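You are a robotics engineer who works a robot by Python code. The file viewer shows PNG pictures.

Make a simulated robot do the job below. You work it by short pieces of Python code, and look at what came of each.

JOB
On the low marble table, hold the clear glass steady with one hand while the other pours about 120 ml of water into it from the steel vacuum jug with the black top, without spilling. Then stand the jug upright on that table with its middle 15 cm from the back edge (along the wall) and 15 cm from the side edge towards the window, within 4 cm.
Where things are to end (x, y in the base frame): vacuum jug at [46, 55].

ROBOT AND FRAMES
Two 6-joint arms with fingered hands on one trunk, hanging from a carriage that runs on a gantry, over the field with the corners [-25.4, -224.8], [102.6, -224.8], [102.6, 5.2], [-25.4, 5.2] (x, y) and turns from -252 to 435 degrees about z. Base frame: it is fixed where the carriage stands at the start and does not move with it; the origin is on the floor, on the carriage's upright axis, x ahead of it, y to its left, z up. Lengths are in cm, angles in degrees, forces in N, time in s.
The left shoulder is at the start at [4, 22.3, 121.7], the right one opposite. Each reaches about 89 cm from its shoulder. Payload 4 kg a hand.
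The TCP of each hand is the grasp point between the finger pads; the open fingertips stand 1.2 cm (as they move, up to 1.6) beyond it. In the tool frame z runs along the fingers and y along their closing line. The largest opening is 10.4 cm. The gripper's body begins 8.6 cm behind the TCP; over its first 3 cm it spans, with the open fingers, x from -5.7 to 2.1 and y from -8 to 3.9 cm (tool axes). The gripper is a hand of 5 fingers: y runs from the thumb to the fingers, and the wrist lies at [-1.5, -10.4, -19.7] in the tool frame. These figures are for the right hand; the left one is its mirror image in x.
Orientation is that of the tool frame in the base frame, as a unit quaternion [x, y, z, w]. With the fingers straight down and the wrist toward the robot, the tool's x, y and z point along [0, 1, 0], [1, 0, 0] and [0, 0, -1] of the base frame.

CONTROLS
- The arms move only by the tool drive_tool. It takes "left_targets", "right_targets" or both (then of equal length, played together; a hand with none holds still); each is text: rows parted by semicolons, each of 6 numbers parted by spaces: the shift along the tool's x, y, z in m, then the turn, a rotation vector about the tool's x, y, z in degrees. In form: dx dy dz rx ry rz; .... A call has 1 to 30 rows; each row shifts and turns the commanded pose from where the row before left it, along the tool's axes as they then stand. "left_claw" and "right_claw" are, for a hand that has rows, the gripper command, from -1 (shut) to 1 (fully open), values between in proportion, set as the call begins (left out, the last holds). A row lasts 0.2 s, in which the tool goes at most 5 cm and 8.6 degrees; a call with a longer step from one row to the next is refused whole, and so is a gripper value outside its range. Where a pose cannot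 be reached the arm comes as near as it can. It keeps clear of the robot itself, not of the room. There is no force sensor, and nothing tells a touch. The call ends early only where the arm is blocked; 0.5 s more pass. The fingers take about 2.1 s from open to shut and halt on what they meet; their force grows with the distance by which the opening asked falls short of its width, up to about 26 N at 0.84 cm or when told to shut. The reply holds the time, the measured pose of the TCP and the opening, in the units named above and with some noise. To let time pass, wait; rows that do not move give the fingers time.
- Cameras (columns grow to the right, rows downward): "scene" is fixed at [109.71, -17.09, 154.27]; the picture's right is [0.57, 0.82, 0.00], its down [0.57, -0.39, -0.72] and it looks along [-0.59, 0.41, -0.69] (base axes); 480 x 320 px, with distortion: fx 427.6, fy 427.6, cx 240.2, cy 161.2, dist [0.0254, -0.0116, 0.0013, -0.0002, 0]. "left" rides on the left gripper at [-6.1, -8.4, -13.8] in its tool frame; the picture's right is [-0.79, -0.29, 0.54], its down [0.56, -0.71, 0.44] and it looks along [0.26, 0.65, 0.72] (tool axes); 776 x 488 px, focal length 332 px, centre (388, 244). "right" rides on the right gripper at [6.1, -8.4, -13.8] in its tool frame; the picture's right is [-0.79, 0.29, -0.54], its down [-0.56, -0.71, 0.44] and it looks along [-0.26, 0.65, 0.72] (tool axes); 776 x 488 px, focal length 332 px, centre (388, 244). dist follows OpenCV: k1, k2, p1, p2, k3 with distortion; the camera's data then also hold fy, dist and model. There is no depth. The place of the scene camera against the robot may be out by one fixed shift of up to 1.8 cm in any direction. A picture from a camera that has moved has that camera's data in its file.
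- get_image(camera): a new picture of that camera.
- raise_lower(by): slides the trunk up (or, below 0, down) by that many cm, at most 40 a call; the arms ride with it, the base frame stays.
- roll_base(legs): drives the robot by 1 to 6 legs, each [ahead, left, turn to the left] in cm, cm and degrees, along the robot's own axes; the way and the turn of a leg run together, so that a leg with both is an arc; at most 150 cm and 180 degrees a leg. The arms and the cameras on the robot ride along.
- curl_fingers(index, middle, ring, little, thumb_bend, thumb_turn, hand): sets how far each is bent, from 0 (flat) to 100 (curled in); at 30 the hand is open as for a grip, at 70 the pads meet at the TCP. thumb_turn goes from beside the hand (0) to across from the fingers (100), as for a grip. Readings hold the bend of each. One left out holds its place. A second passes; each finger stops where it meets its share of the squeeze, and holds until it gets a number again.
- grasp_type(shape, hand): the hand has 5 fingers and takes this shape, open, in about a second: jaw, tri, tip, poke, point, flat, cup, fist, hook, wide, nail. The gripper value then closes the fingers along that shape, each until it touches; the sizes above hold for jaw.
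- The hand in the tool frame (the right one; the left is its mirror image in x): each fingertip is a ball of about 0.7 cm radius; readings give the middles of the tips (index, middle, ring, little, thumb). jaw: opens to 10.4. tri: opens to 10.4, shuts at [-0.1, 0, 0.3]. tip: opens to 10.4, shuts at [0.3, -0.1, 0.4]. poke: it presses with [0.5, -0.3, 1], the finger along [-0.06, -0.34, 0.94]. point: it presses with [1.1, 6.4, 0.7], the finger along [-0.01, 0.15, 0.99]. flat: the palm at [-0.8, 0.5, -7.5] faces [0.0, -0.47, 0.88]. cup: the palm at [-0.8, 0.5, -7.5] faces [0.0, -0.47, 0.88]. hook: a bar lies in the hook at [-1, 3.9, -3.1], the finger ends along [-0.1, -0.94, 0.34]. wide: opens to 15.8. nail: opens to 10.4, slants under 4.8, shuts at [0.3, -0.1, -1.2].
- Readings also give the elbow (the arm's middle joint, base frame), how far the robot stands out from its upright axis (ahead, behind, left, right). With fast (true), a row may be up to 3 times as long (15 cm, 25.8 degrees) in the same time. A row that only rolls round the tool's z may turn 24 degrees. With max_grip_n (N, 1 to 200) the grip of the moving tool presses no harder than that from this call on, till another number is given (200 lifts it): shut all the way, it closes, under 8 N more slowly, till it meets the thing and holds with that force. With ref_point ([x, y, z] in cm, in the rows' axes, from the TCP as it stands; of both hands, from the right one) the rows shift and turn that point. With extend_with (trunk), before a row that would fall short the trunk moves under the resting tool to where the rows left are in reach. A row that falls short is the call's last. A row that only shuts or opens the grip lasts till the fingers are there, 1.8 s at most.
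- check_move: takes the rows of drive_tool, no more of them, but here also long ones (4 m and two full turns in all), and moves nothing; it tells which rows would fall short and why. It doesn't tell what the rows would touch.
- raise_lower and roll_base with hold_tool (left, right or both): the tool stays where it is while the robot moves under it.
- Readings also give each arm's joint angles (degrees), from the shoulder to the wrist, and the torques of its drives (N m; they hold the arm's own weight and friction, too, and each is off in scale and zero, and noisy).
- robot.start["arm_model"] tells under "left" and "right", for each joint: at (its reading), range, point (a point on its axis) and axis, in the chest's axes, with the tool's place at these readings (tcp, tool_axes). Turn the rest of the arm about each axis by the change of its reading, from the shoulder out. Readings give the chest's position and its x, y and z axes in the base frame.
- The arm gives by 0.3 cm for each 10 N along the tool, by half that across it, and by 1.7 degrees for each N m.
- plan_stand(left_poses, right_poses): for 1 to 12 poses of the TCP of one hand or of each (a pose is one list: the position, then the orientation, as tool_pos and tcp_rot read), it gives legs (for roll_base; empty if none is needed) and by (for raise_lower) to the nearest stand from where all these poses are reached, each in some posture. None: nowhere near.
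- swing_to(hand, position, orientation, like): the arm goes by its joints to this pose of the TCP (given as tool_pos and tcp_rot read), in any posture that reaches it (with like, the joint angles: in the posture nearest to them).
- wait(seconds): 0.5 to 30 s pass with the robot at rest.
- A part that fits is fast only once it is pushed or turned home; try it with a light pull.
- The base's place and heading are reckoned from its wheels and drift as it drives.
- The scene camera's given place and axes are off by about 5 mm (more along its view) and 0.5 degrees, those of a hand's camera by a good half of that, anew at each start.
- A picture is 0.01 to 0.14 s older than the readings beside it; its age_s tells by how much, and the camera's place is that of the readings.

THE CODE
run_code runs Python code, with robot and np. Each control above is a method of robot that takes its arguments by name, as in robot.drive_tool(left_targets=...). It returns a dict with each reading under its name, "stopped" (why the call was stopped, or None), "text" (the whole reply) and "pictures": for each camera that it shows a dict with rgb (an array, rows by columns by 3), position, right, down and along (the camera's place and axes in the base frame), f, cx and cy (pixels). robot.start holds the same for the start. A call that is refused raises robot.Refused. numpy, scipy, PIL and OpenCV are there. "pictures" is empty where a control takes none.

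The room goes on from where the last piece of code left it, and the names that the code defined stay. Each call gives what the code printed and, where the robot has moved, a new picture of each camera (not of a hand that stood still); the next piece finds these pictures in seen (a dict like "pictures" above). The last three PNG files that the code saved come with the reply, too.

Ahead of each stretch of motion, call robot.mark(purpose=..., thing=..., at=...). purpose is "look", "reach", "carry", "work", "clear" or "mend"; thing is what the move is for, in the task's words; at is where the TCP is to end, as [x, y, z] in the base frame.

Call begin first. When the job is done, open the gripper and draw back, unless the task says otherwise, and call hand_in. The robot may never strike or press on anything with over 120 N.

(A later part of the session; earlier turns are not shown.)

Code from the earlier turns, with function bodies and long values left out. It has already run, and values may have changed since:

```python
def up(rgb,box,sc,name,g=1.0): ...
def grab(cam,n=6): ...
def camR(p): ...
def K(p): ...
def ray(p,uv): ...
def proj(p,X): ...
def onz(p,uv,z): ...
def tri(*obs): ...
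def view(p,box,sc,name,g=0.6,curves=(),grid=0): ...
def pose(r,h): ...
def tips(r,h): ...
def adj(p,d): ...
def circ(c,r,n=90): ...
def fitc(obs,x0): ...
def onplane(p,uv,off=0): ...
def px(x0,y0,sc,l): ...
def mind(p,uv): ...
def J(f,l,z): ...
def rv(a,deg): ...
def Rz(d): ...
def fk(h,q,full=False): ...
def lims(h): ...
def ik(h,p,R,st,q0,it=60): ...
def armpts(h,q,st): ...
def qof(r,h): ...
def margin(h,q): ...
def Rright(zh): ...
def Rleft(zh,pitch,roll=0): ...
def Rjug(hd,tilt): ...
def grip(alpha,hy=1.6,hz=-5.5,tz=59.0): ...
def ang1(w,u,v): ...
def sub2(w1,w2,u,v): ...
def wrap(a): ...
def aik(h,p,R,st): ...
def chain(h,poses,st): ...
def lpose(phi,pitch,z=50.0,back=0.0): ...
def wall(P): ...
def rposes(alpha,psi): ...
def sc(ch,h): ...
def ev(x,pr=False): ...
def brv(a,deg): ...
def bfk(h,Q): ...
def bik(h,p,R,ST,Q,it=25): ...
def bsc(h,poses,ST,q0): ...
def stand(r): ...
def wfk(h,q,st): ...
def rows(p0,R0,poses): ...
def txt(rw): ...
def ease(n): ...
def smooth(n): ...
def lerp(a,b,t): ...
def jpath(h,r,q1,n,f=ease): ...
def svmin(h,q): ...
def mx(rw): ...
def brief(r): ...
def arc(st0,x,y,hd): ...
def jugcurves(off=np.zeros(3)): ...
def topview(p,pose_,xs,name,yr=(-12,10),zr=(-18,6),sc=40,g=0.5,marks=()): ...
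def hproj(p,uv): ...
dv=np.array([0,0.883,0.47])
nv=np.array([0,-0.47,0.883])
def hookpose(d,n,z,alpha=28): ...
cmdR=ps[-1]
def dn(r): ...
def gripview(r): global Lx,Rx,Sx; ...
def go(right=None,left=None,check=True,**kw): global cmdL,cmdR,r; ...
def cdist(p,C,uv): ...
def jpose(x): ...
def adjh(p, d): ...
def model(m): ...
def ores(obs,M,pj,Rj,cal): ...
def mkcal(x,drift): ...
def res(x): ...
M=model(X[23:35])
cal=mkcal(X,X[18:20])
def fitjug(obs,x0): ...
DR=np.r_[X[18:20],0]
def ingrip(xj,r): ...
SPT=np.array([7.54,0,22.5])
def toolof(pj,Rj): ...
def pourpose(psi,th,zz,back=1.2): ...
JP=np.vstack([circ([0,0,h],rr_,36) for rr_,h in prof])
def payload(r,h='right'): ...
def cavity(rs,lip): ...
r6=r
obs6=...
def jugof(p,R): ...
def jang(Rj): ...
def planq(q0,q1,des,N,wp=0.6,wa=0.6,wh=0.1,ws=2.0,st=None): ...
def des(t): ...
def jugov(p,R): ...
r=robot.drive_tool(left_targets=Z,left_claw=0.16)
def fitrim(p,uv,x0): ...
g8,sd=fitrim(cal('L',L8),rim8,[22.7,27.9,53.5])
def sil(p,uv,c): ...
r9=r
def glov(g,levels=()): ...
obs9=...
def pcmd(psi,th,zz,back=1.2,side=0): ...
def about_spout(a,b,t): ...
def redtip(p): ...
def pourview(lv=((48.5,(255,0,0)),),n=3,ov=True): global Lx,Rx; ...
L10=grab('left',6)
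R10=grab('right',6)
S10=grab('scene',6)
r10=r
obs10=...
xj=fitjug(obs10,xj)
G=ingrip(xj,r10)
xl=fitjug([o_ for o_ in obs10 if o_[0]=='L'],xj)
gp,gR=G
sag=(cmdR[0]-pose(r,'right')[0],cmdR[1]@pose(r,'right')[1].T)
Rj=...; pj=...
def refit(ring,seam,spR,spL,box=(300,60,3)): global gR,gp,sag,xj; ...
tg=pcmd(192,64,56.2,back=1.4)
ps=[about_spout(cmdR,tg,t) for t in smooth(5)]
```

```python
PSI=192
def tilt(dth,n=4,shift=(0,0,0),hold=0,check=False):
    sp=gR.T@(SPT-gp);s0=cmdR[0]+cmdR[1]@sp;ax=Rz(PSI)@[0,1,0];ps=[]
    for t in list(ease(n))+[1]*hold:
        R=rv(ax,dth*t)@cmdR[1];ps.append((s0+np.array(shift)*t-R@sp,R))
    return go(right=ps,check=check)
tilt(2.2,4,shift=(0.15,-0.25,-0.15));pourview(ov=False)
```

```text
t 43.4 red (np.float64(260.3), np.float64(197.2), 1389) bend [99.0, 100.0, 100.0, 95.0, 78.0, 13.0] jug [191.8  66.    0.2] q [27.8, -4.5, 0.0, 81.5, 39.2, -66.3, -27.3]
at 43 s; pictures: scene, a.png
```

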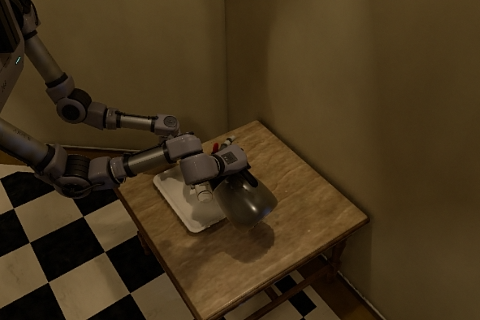

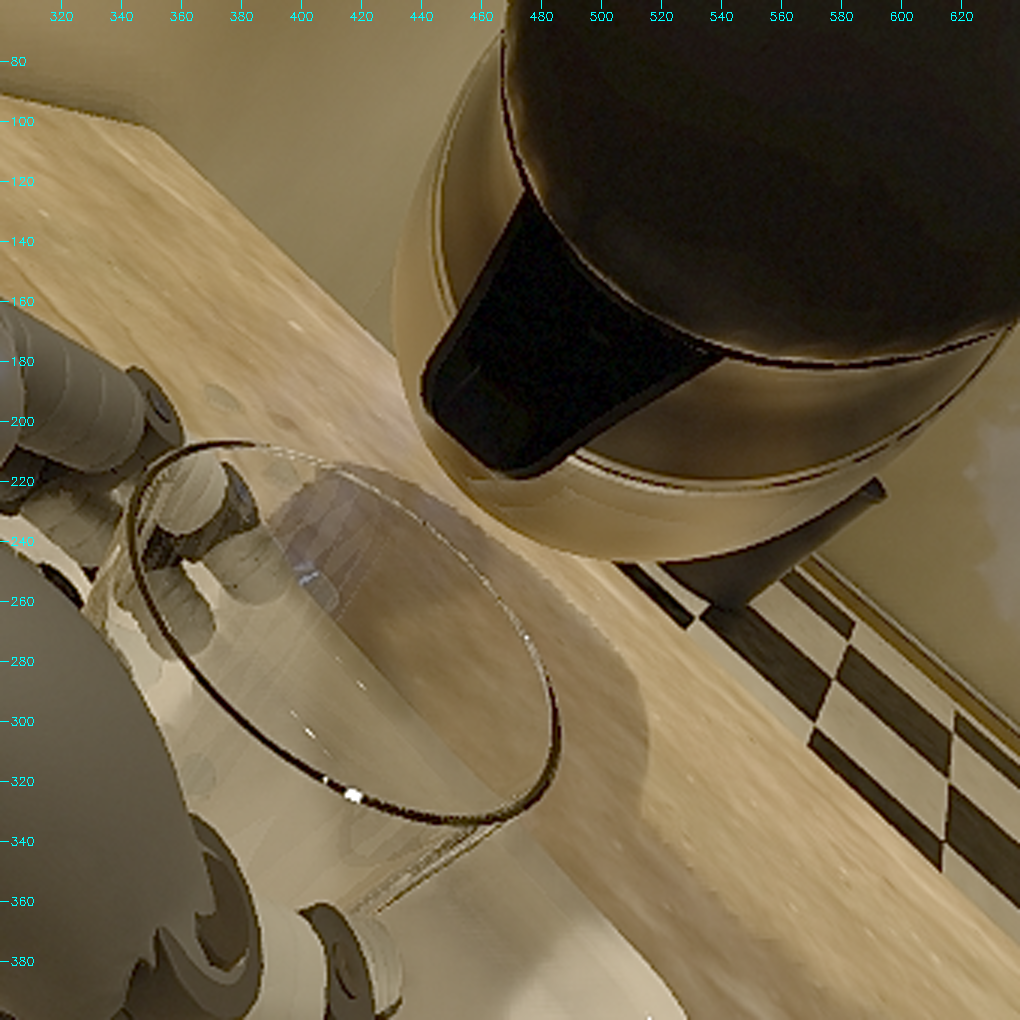

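```python
tilt(2.0,4,shift=(0.05,-0.1,-0.1));pourview(ov=False)
```

```text
t 44.7 red (np.float64(263.3), np.float64(187.4), 1412) bend [100.0, 100.0, 100.0, 95.0, 78.0, 13.0] jug [192.   68.2   0.2] q [27.1, -5.4, 0.0, 83.2, 37.3, -66.6, -28.3]
at 45 s; pictures: scene, right, a.png
```

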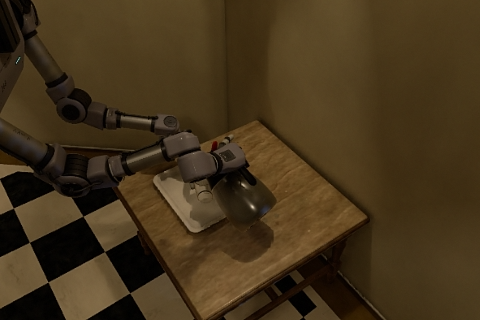

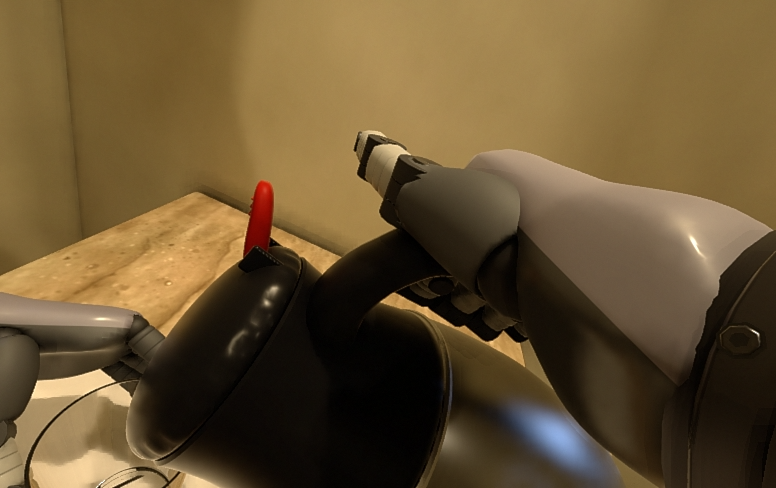

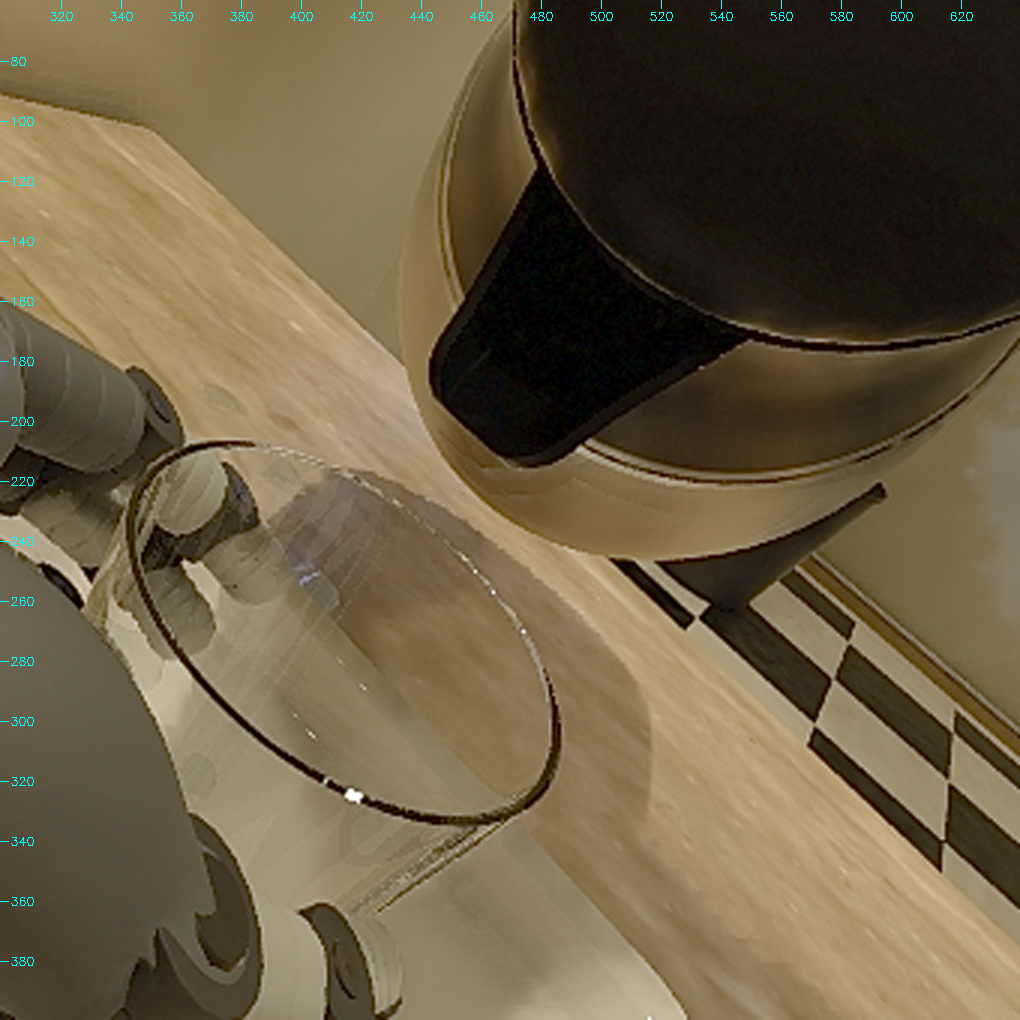

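```python
dn(r)
refit([(458,110),(443,190),(449,275),(610,460),(720,482),(830,467),(930,420),(1000,360)],[(515,20),(520,95),(540,168),(760,335),(850,347),(940,339),(1010,318)],(437,398),(510,462))
R11=grab('right',6);S11=grab('scene',8);L11=Lx;r11=r
view(cal('R',R11),(100,165,560,488),3,'a.png',0.35,jugov(*pose(r,'right')),grid=20)
view(cal('S',S11),(170,125,290,245),8,'c.png',0.45,jugov(*pose(r,'right'))+[(tips(r,'right')+DR,(255,0,0))],grid=10)
view(cal('R',R11),(370,210,550,360),7,'b.png',0.3,[(tips(r,'right')+DR,(255,0,0))],grid=20)
```

```text
bend [100.0, 100.0, 100.0, 95.0, 78.0, 13.0] w 0.07
[[ 0.57 -0.76 -5.85 -3.42 -4.81]
 [-1.07 -0.24 -6.14 -3.1  -5.31]
 [-2.73 -0.19 -6.32 -3.14 -5.49]
 [-4.32  0.1  -6.19 -2.82 -5.51]
 [ 4.97  4.8  -4.25  2.24 -6.01]]
cost 11.4 19
spout-glass [0.86 0.5  2.97] [190.8  64.6  -1.9] fwd in tool [ 0.16 -0.36  0.92] up [ 0.98  0.   -0.17] lowest 47.9
handle h 14 -4.85 -3.56 -6.5
handle h 19 0.07 -3.96 -7.27
at 45 s; pictures: a.png, c.png, b.png
```

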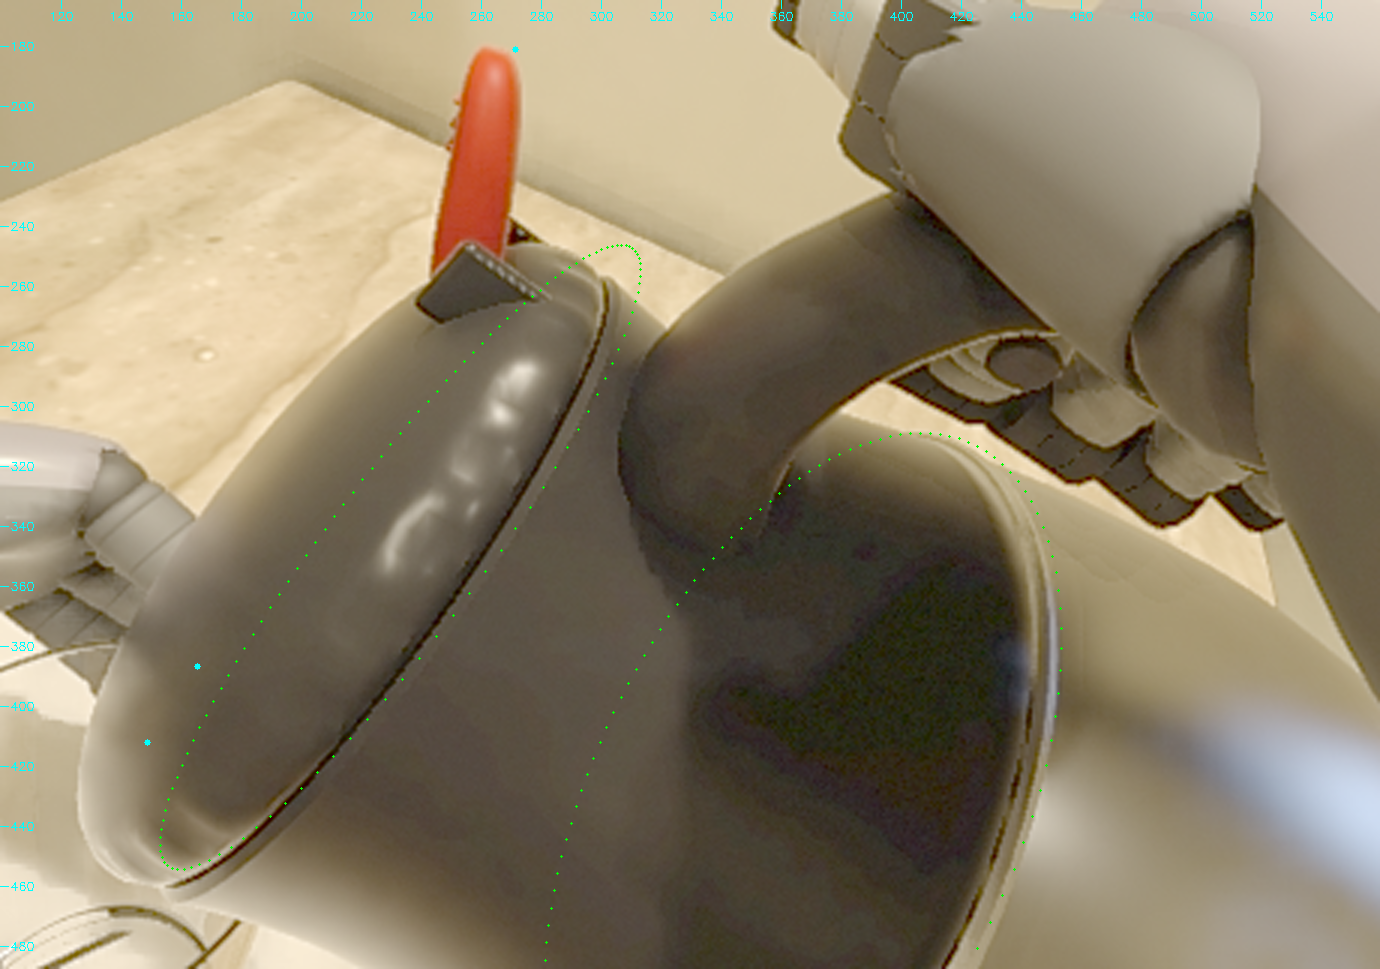

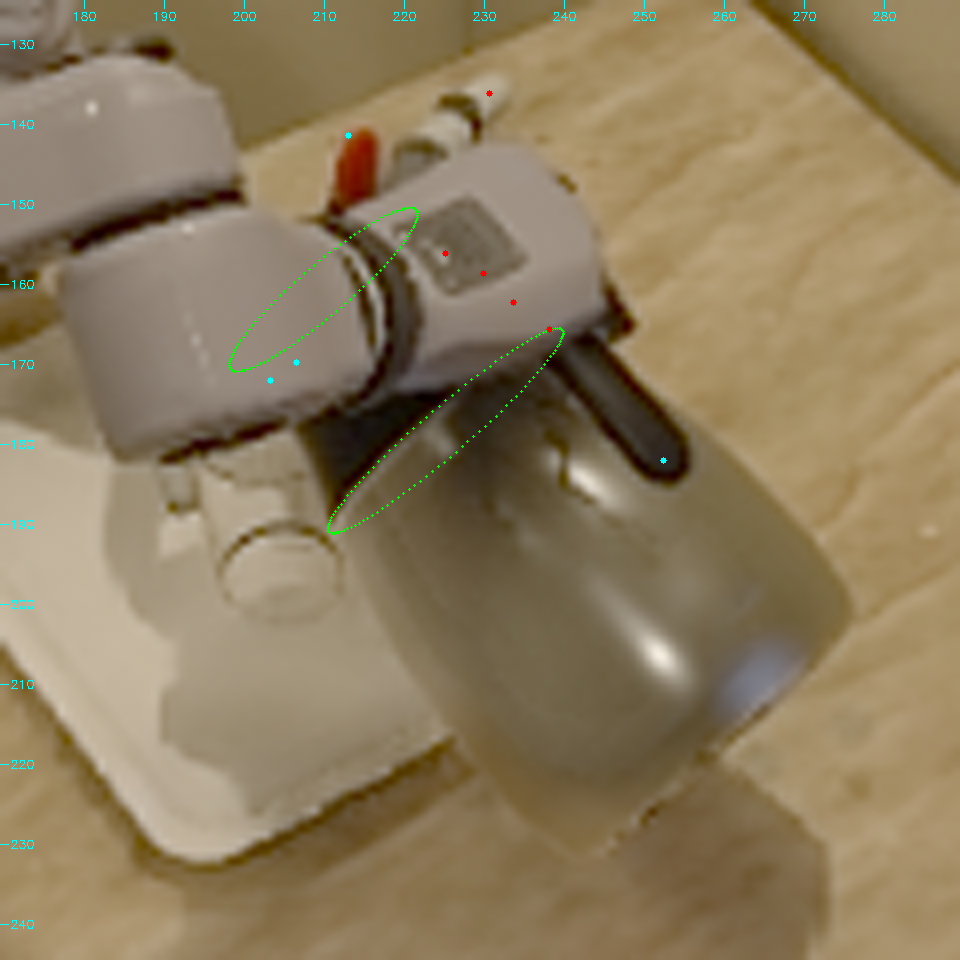

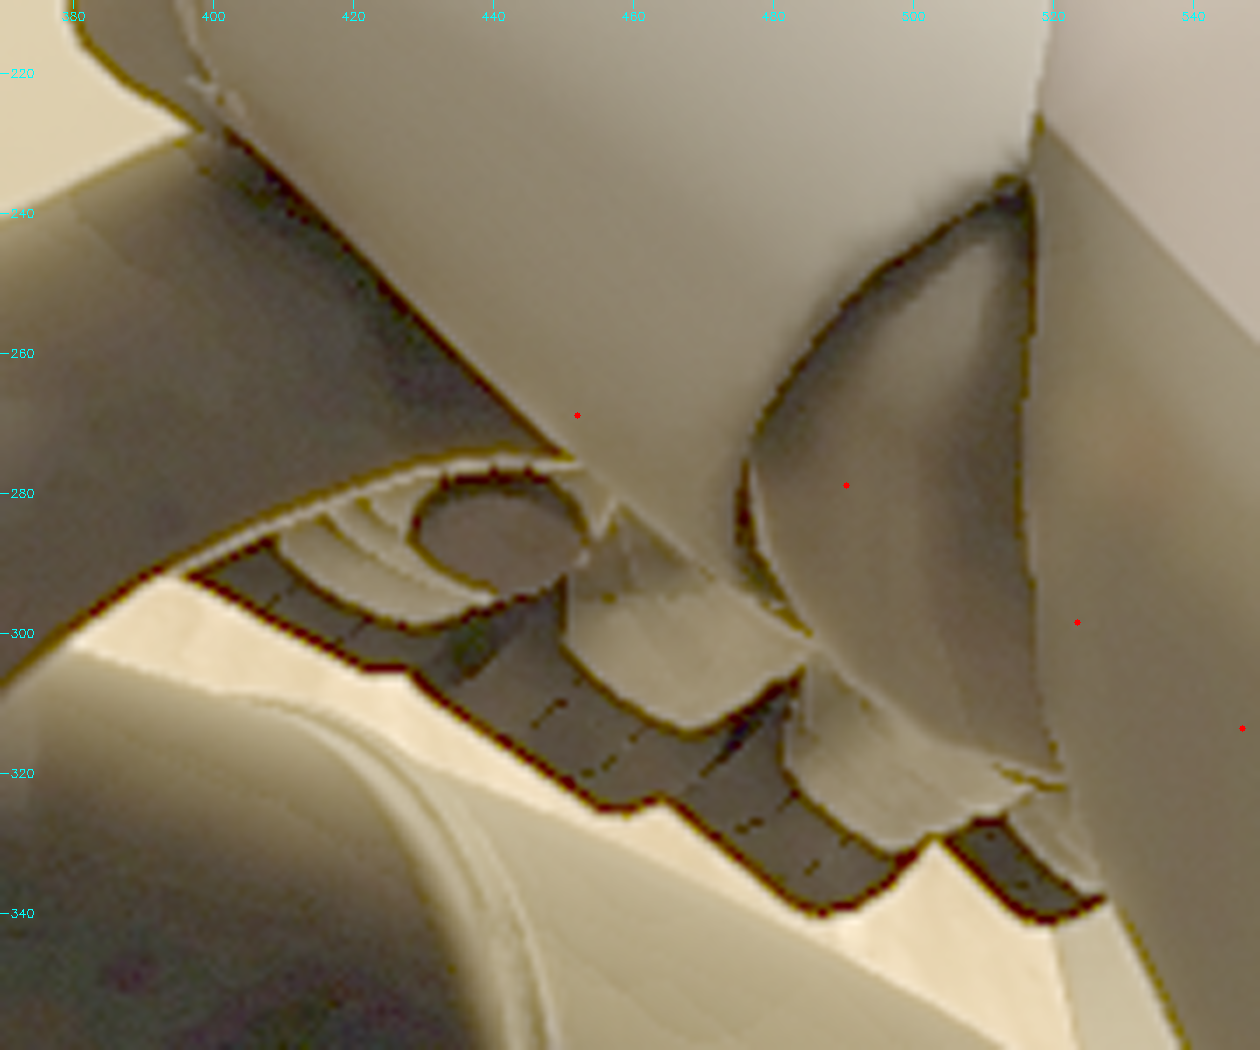

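```python
tilt(2.5,4,shift=(0.15,-0.05,-0.3));pourview(ov=False)
```

```text
t 46.0 red (np.float64(264.1), np.float64(185.3), 1408) bend [100.0, 100.0, 100.0, 95.0, 78.0, 12.0] jug [190.8  67.1  -1.9] q [26.1, -6.4, 0.0, 84.9, 34.8, -66.5, -29.4]
at 46 s; pictures: scene, a.png
```

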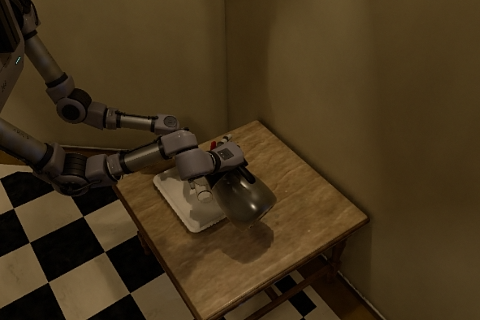

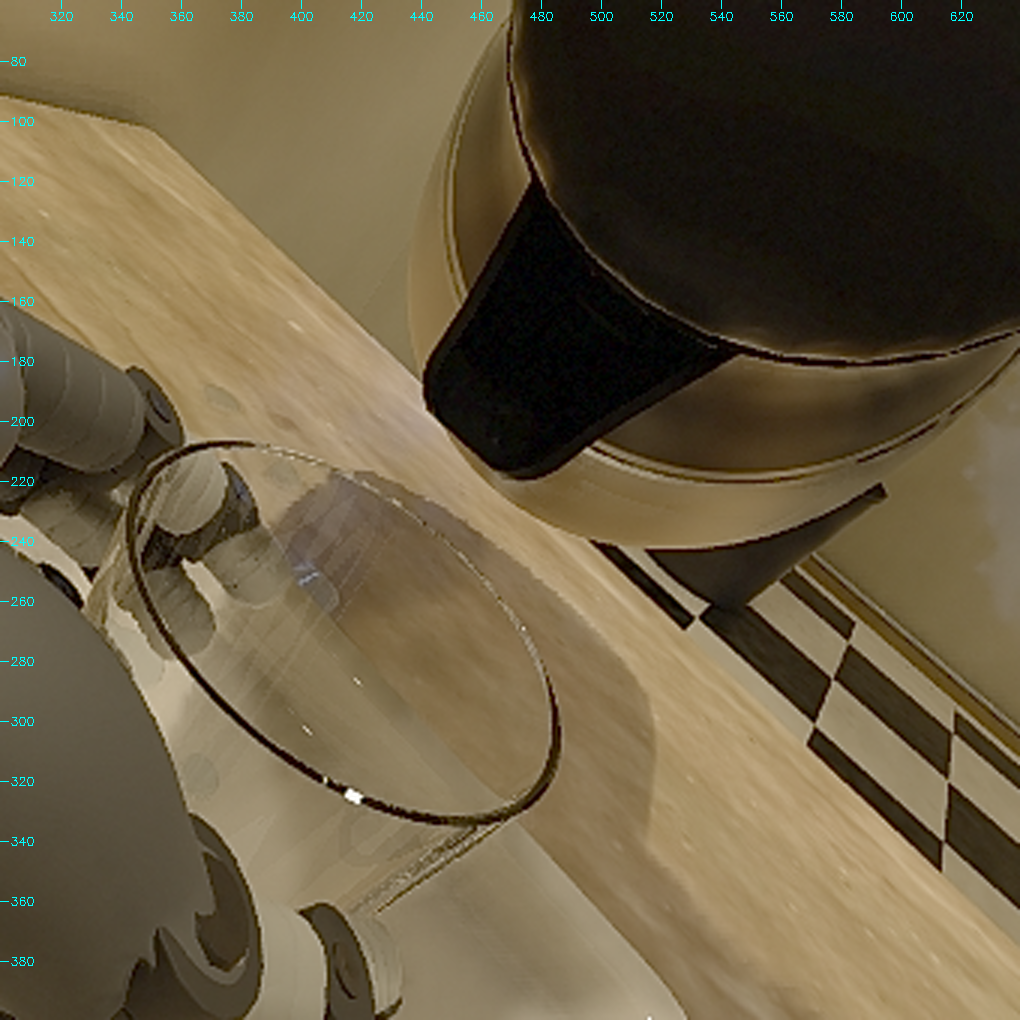

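```python
tilt(2.0,4,shift=(0.1,-0.05,-0.1));pourview(ov=False)
```

```text
t 47.0 red (np.float64(264.0), np.float64(184.3), 1420) bend [100.0, 100.0, 100.0, 95.0, 78.0, 12.0] jug [190.8  69.   -2.1] q [25.3, -7.5, 0.0, 86.6, 32.7, -66.5, -30.2]
at 47 s; pictures: scene, right, a.png
```

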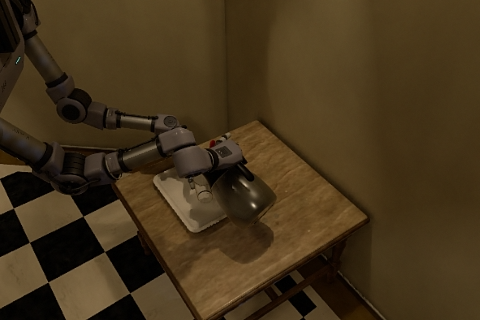

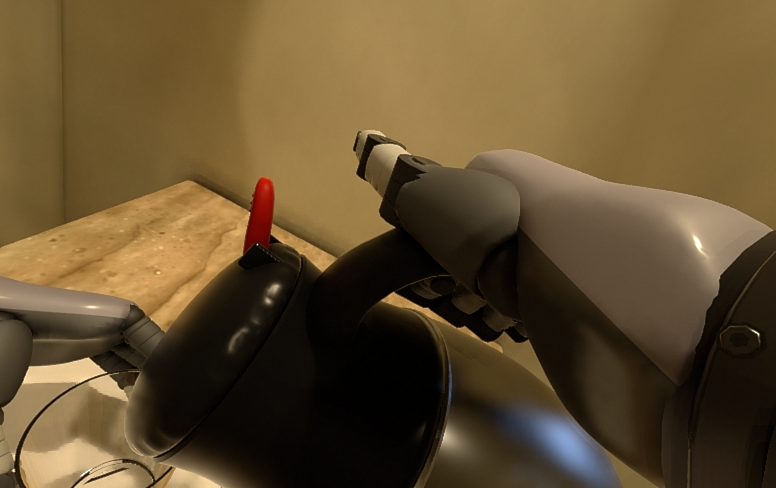

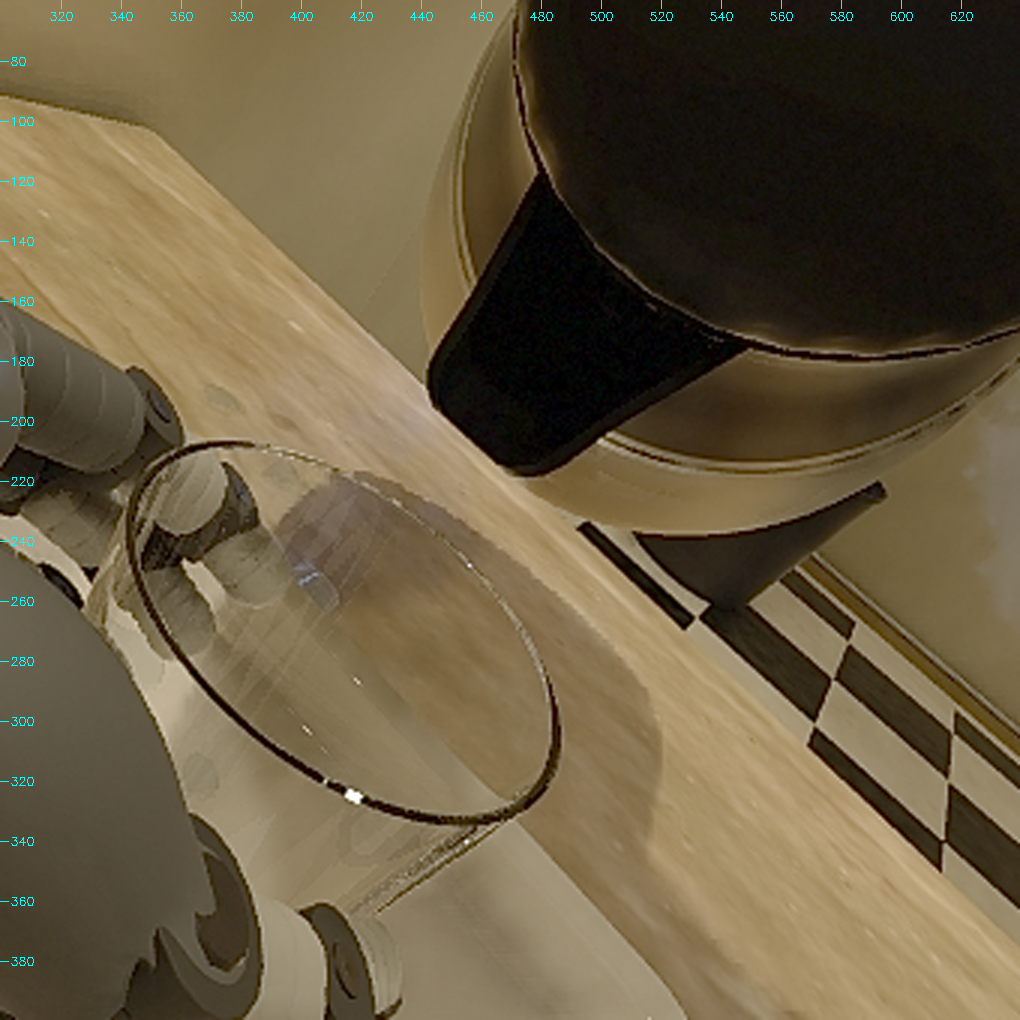

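```python
tilt(2.0,4,shift=(0.05,0,-0.1));pourview(ov=False)
```

```text
t 48.3 red (np.float64(265.0), np.float64(181.5), 1432) bend [100.0, 100.0, 100.0, 95.0, 78.0, 12.0] jug [190.8  71.2  -1.9] q [24.6, -8.6, 0.0, 87.9, 30.4, -66.4, -31.3]
at 48 s; pictures: scene, a.png
```

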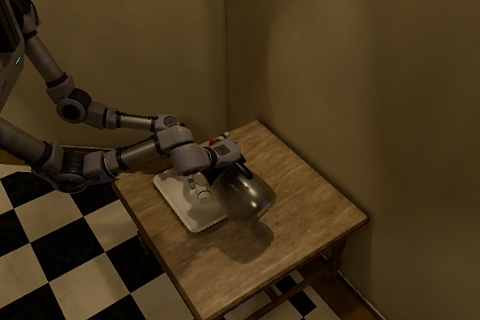

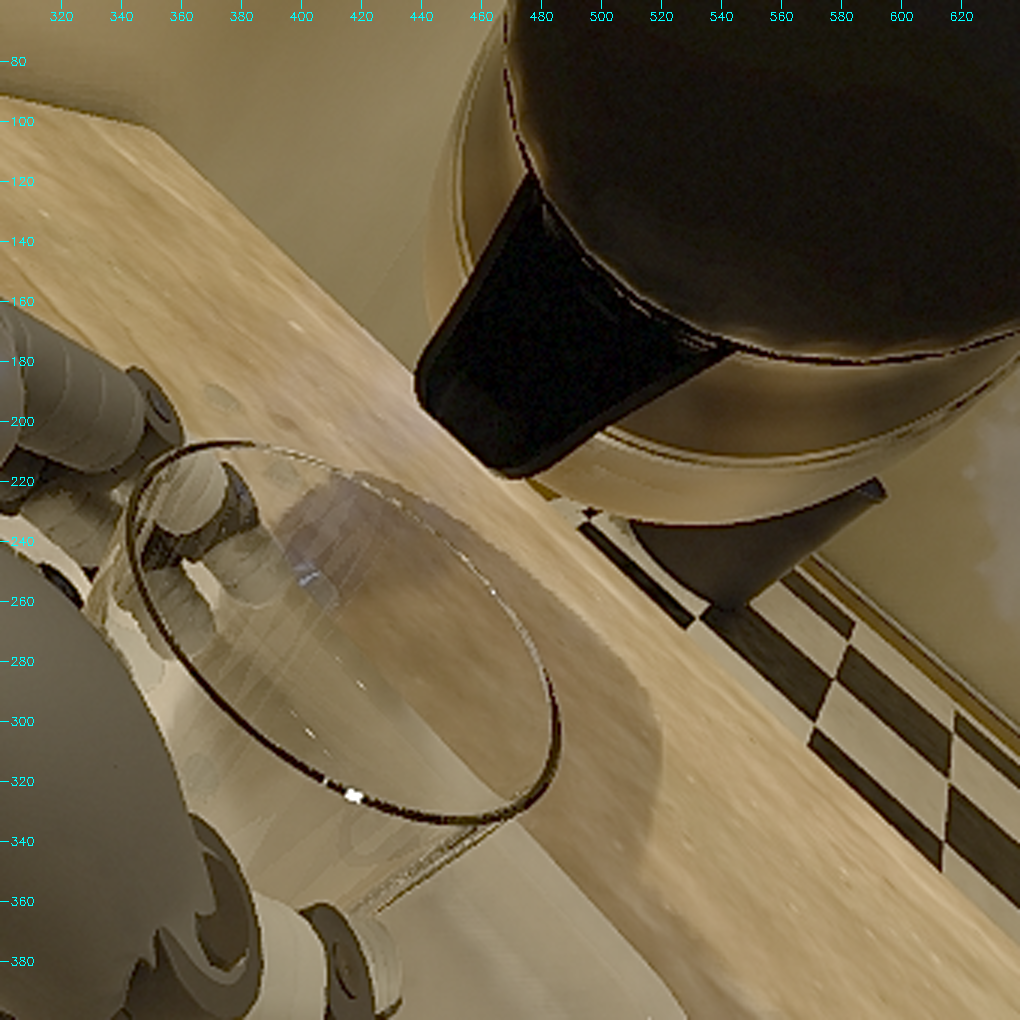

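```python
tilt(2.0,4,shift=(0.05,-0.15,-0.1));pourview(ov=False)
```

```text
t 49.3 red (np.float64(265.5), np.float64(180.6), 1444) bend [100.0, 100.0, 100.0, 95.0, 78.0, 12.0] jug [190.9  72.9  -2.2] q [23.8, -9.6, 0.0, 89.4, 28.5, -66.4, -32.2]
at 49 s; pictures: scene, a.png
```

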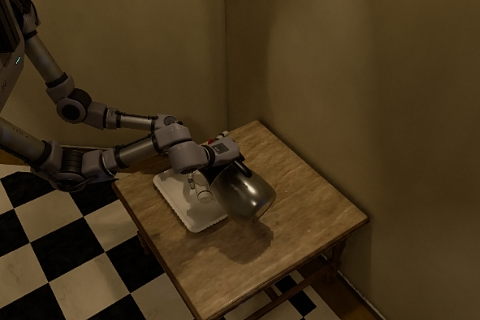

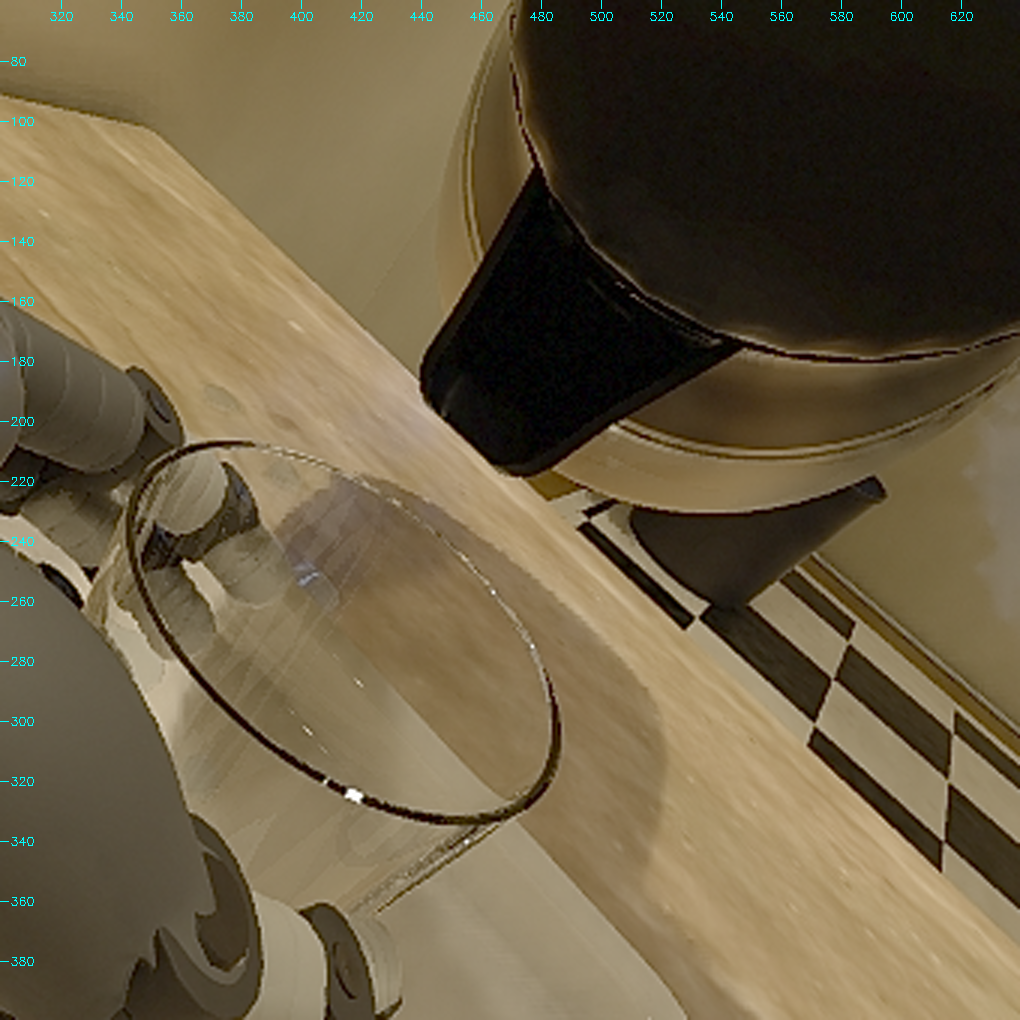

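```python
tilt(2.0,4,shift=(0.0,-0.1,-0.1));pourview(ov=False)
```

```text
t 50.4 red (np.float64(265.9), np.float64(179.5), 1439) bend [100.0, 100.0, 100.0, 95.0, 78.0, 12.0] jug [190.8  75.3  -2.3] q [22.7, -11.0, 0.0, 91.0, 26.2, -66.1, -33.7]
at 50 s; pictures: scene, right, a.png
```

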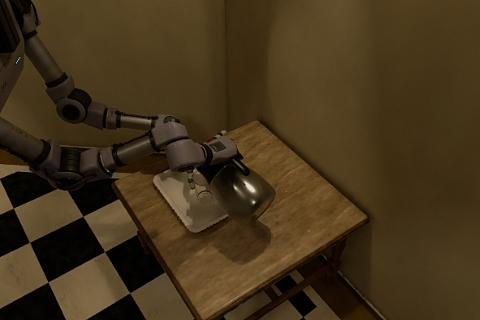

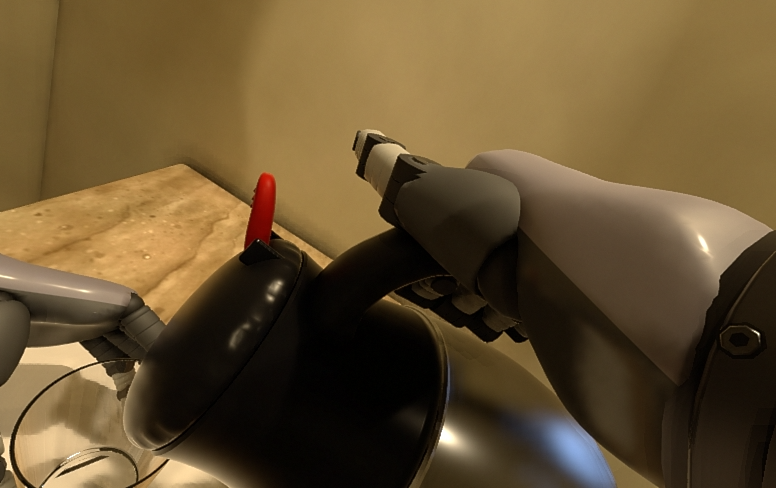

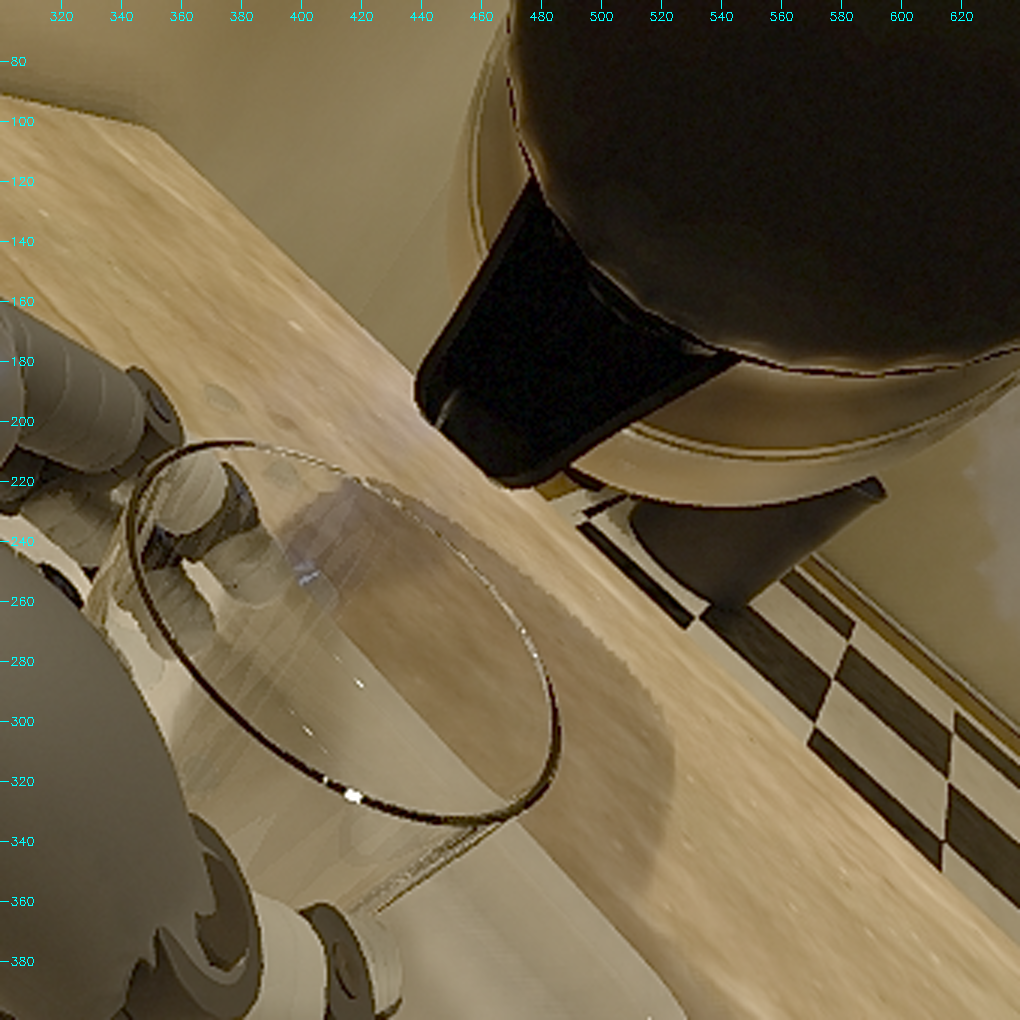

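```python
def tilt(dth,n=4,shift=(0,0,0),hold=0,check=False,yaw=0):
    global PSI
    sp=gR.T@(SPT-gp);s0=cmdR[0]+cmdR[1]@sp;ax=Rz(PSI)@[0,1,0];ps=[]
    for t in list(ease(n))+[1]*hold:
        R=Rz(yaw*t)@rv(ax,dth*t)@cmdR[1];ps.append((s0+np.array(shift)*t-R@sp,R))
    PSI+=yaw
    return go(right=ps,check=check)
tilt(2.0,4,shift=(0.05,-0.05,-0.05),yaw=1);pourview(ov=False)
```

```text
t 51.7 red (np.float64(266.6), np.float64(177.6), 1440) bend [100.0, 100.0, 100.0, 95.0, 78.0, 12.0] jug [192.   77.1  -1.9] q [22.6, -11.8, 0.0, 91.6, 25.2, -66.8, -35.7]
at 52 s; pictures: scene, right, a.png
```

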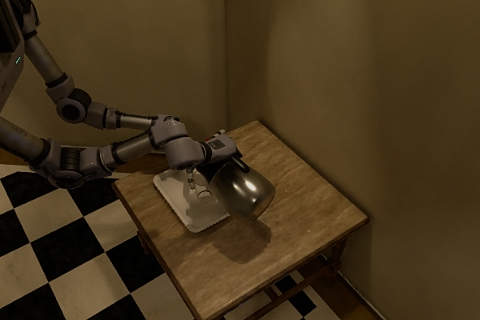

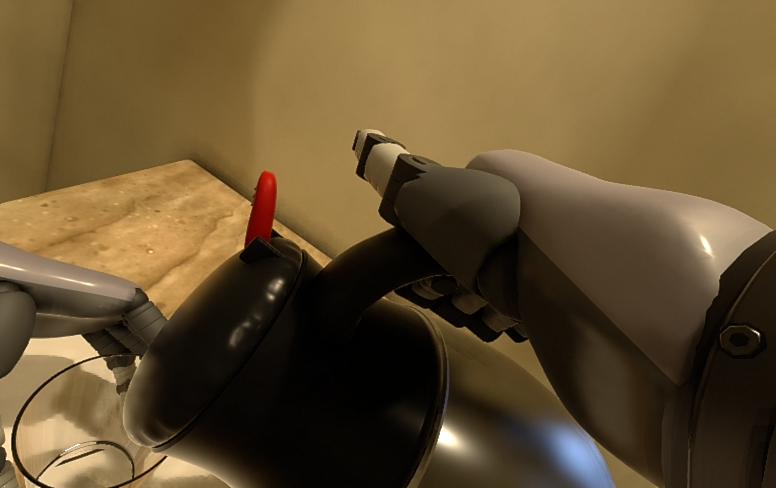

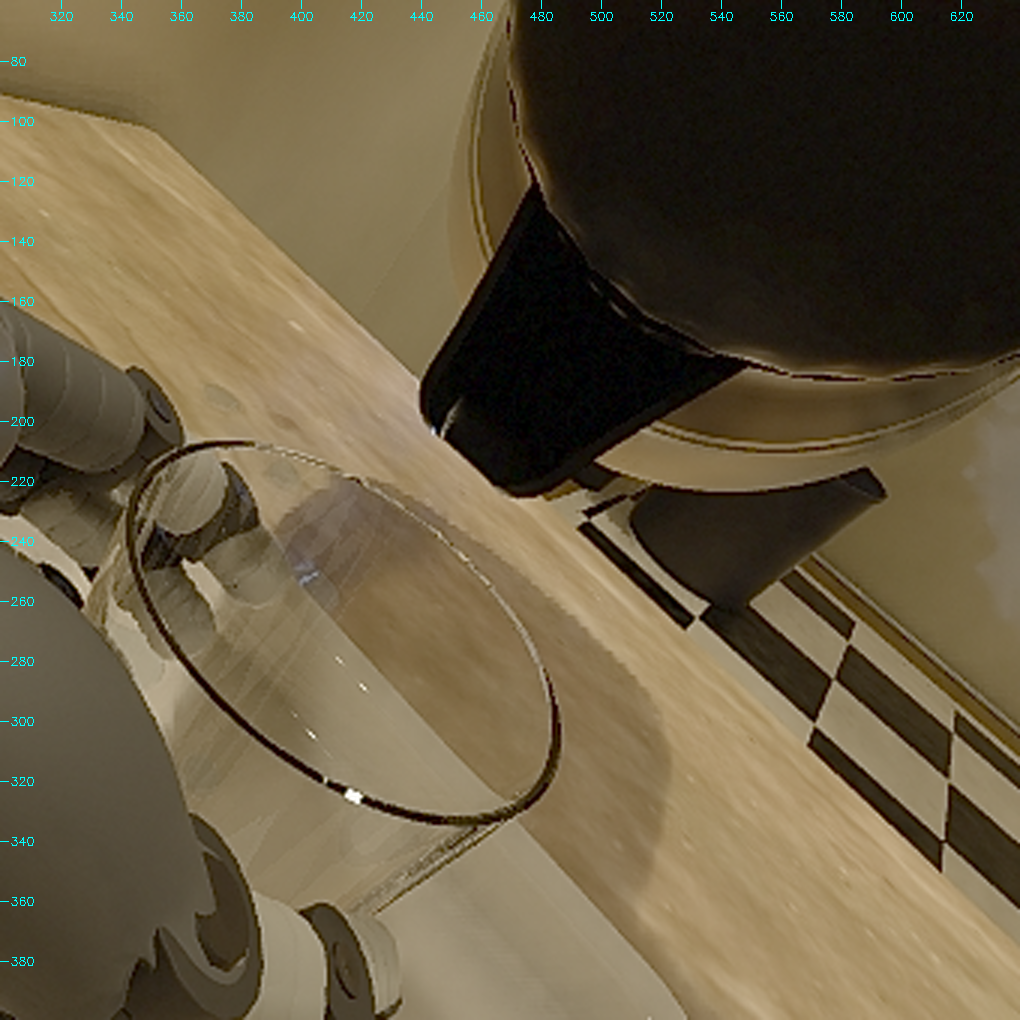

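```python
tilt(2.0,4,shift=(0.05,0,0),yaw=1);pourview(ov=False)
```

```text
t 52.9 red (np.float64(266.3), np.float64(178.4), 1451) bend [100.0, 100.0, 100.0, 95.0, 78.0, 12.0] jug [193.4  79.1  -2.1] q [22.3, -12.6, 0.0, 92.4, 24.6, -66.9, -38.0]
at 53 s; pictures: scene, right, a.png
```

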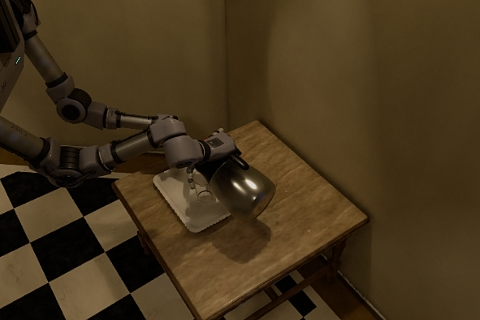

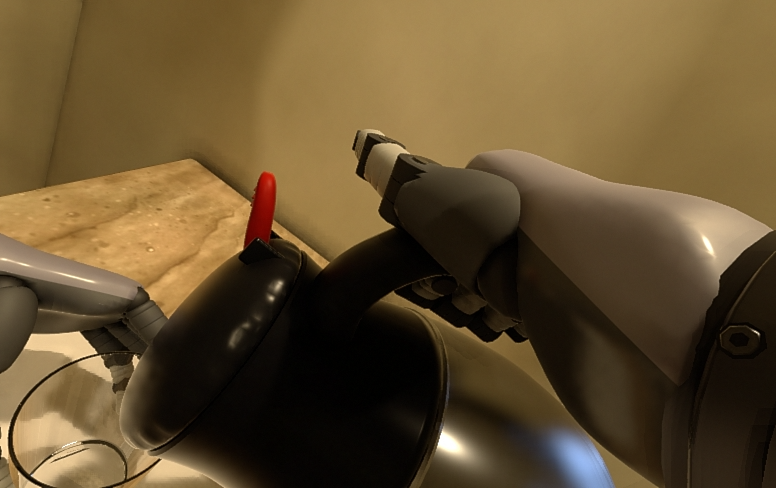

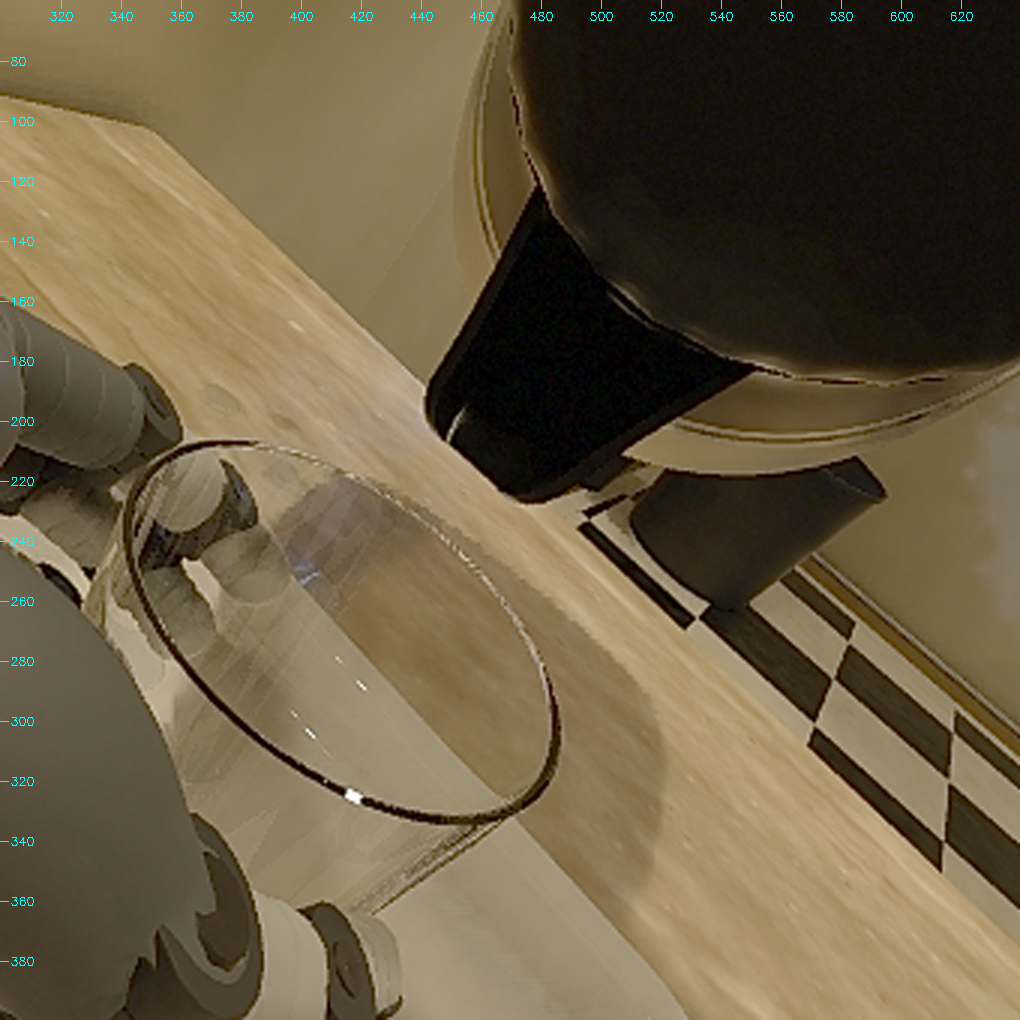

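```python
brief(r);print(r['left_bend'],r['left_fingertips'])
Rq=grab('right',4);Sq=grab('scene',8);Lq=grab('left',4)
view(cal('R',Rq),(0,320,200,488),6,'a.png',0.7,grid=20)
view(cal('S',Sq),(170,150,240,215),14,'b.png',0.6,grid=10)
Lx=Lq
refit([(482,90),(480,170),(495,250),(690,428),(780,437),(880,428),(960,400)],[(513,60),(520,130),(540,185),(765,368),(860,382),(940,379)],(433,428),(507,496))
view(cal('L',Lq),(420,100,600,250),6,'c.png',0.3,grid=20)
```

```text
t 52.9 stopped None stand [ -6.07 -19.01  61.03 103.46]
left [23.06, 27.89, 50.02] [0.198, 0.82, -0.125, 0.522] w 5.83 q [14.2, -10.3, 0.0, 65.0, 61.9, -43.2, -10.0] tq [9.65, -2.73, 2.42, 7.02, 0.41, 0.21, 0.2]
right [30.51, 32.24, 66.1] [-0.082, 0.977, 0.195, -0.031] w 0.07 q [22.3, -12.6, 0.0, 92.4, 24.6, -66.9, -38.0] tq [23.79, -4.68, 0.01, 12.91, 0.26, 2.37, -0.7]
[46.0, 46.0, 47.0, 51.0, 49.0, 100.0] [[-0.9, 3.81, 0.4], [0.96, 3.84, 0.38], [2.89, 3.69, -0.07], [4.99, 3.25, -1.23], [-0.03, -3.5, 0.3]]
cost 4.6 17
spout-glass [0.47 0.13 2.71] [192.9  77.   -3.5] fwd in tool [ 0.2  -0.33  0.92] up [ 0.98  0.02 -0.21] lowest 52.2
handle h 14 -4.73 -3.65 -6.56
handle h 19 0.17 -4.07 -7.51
at 53 s; pictures: a.png, b.png, c.png
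```

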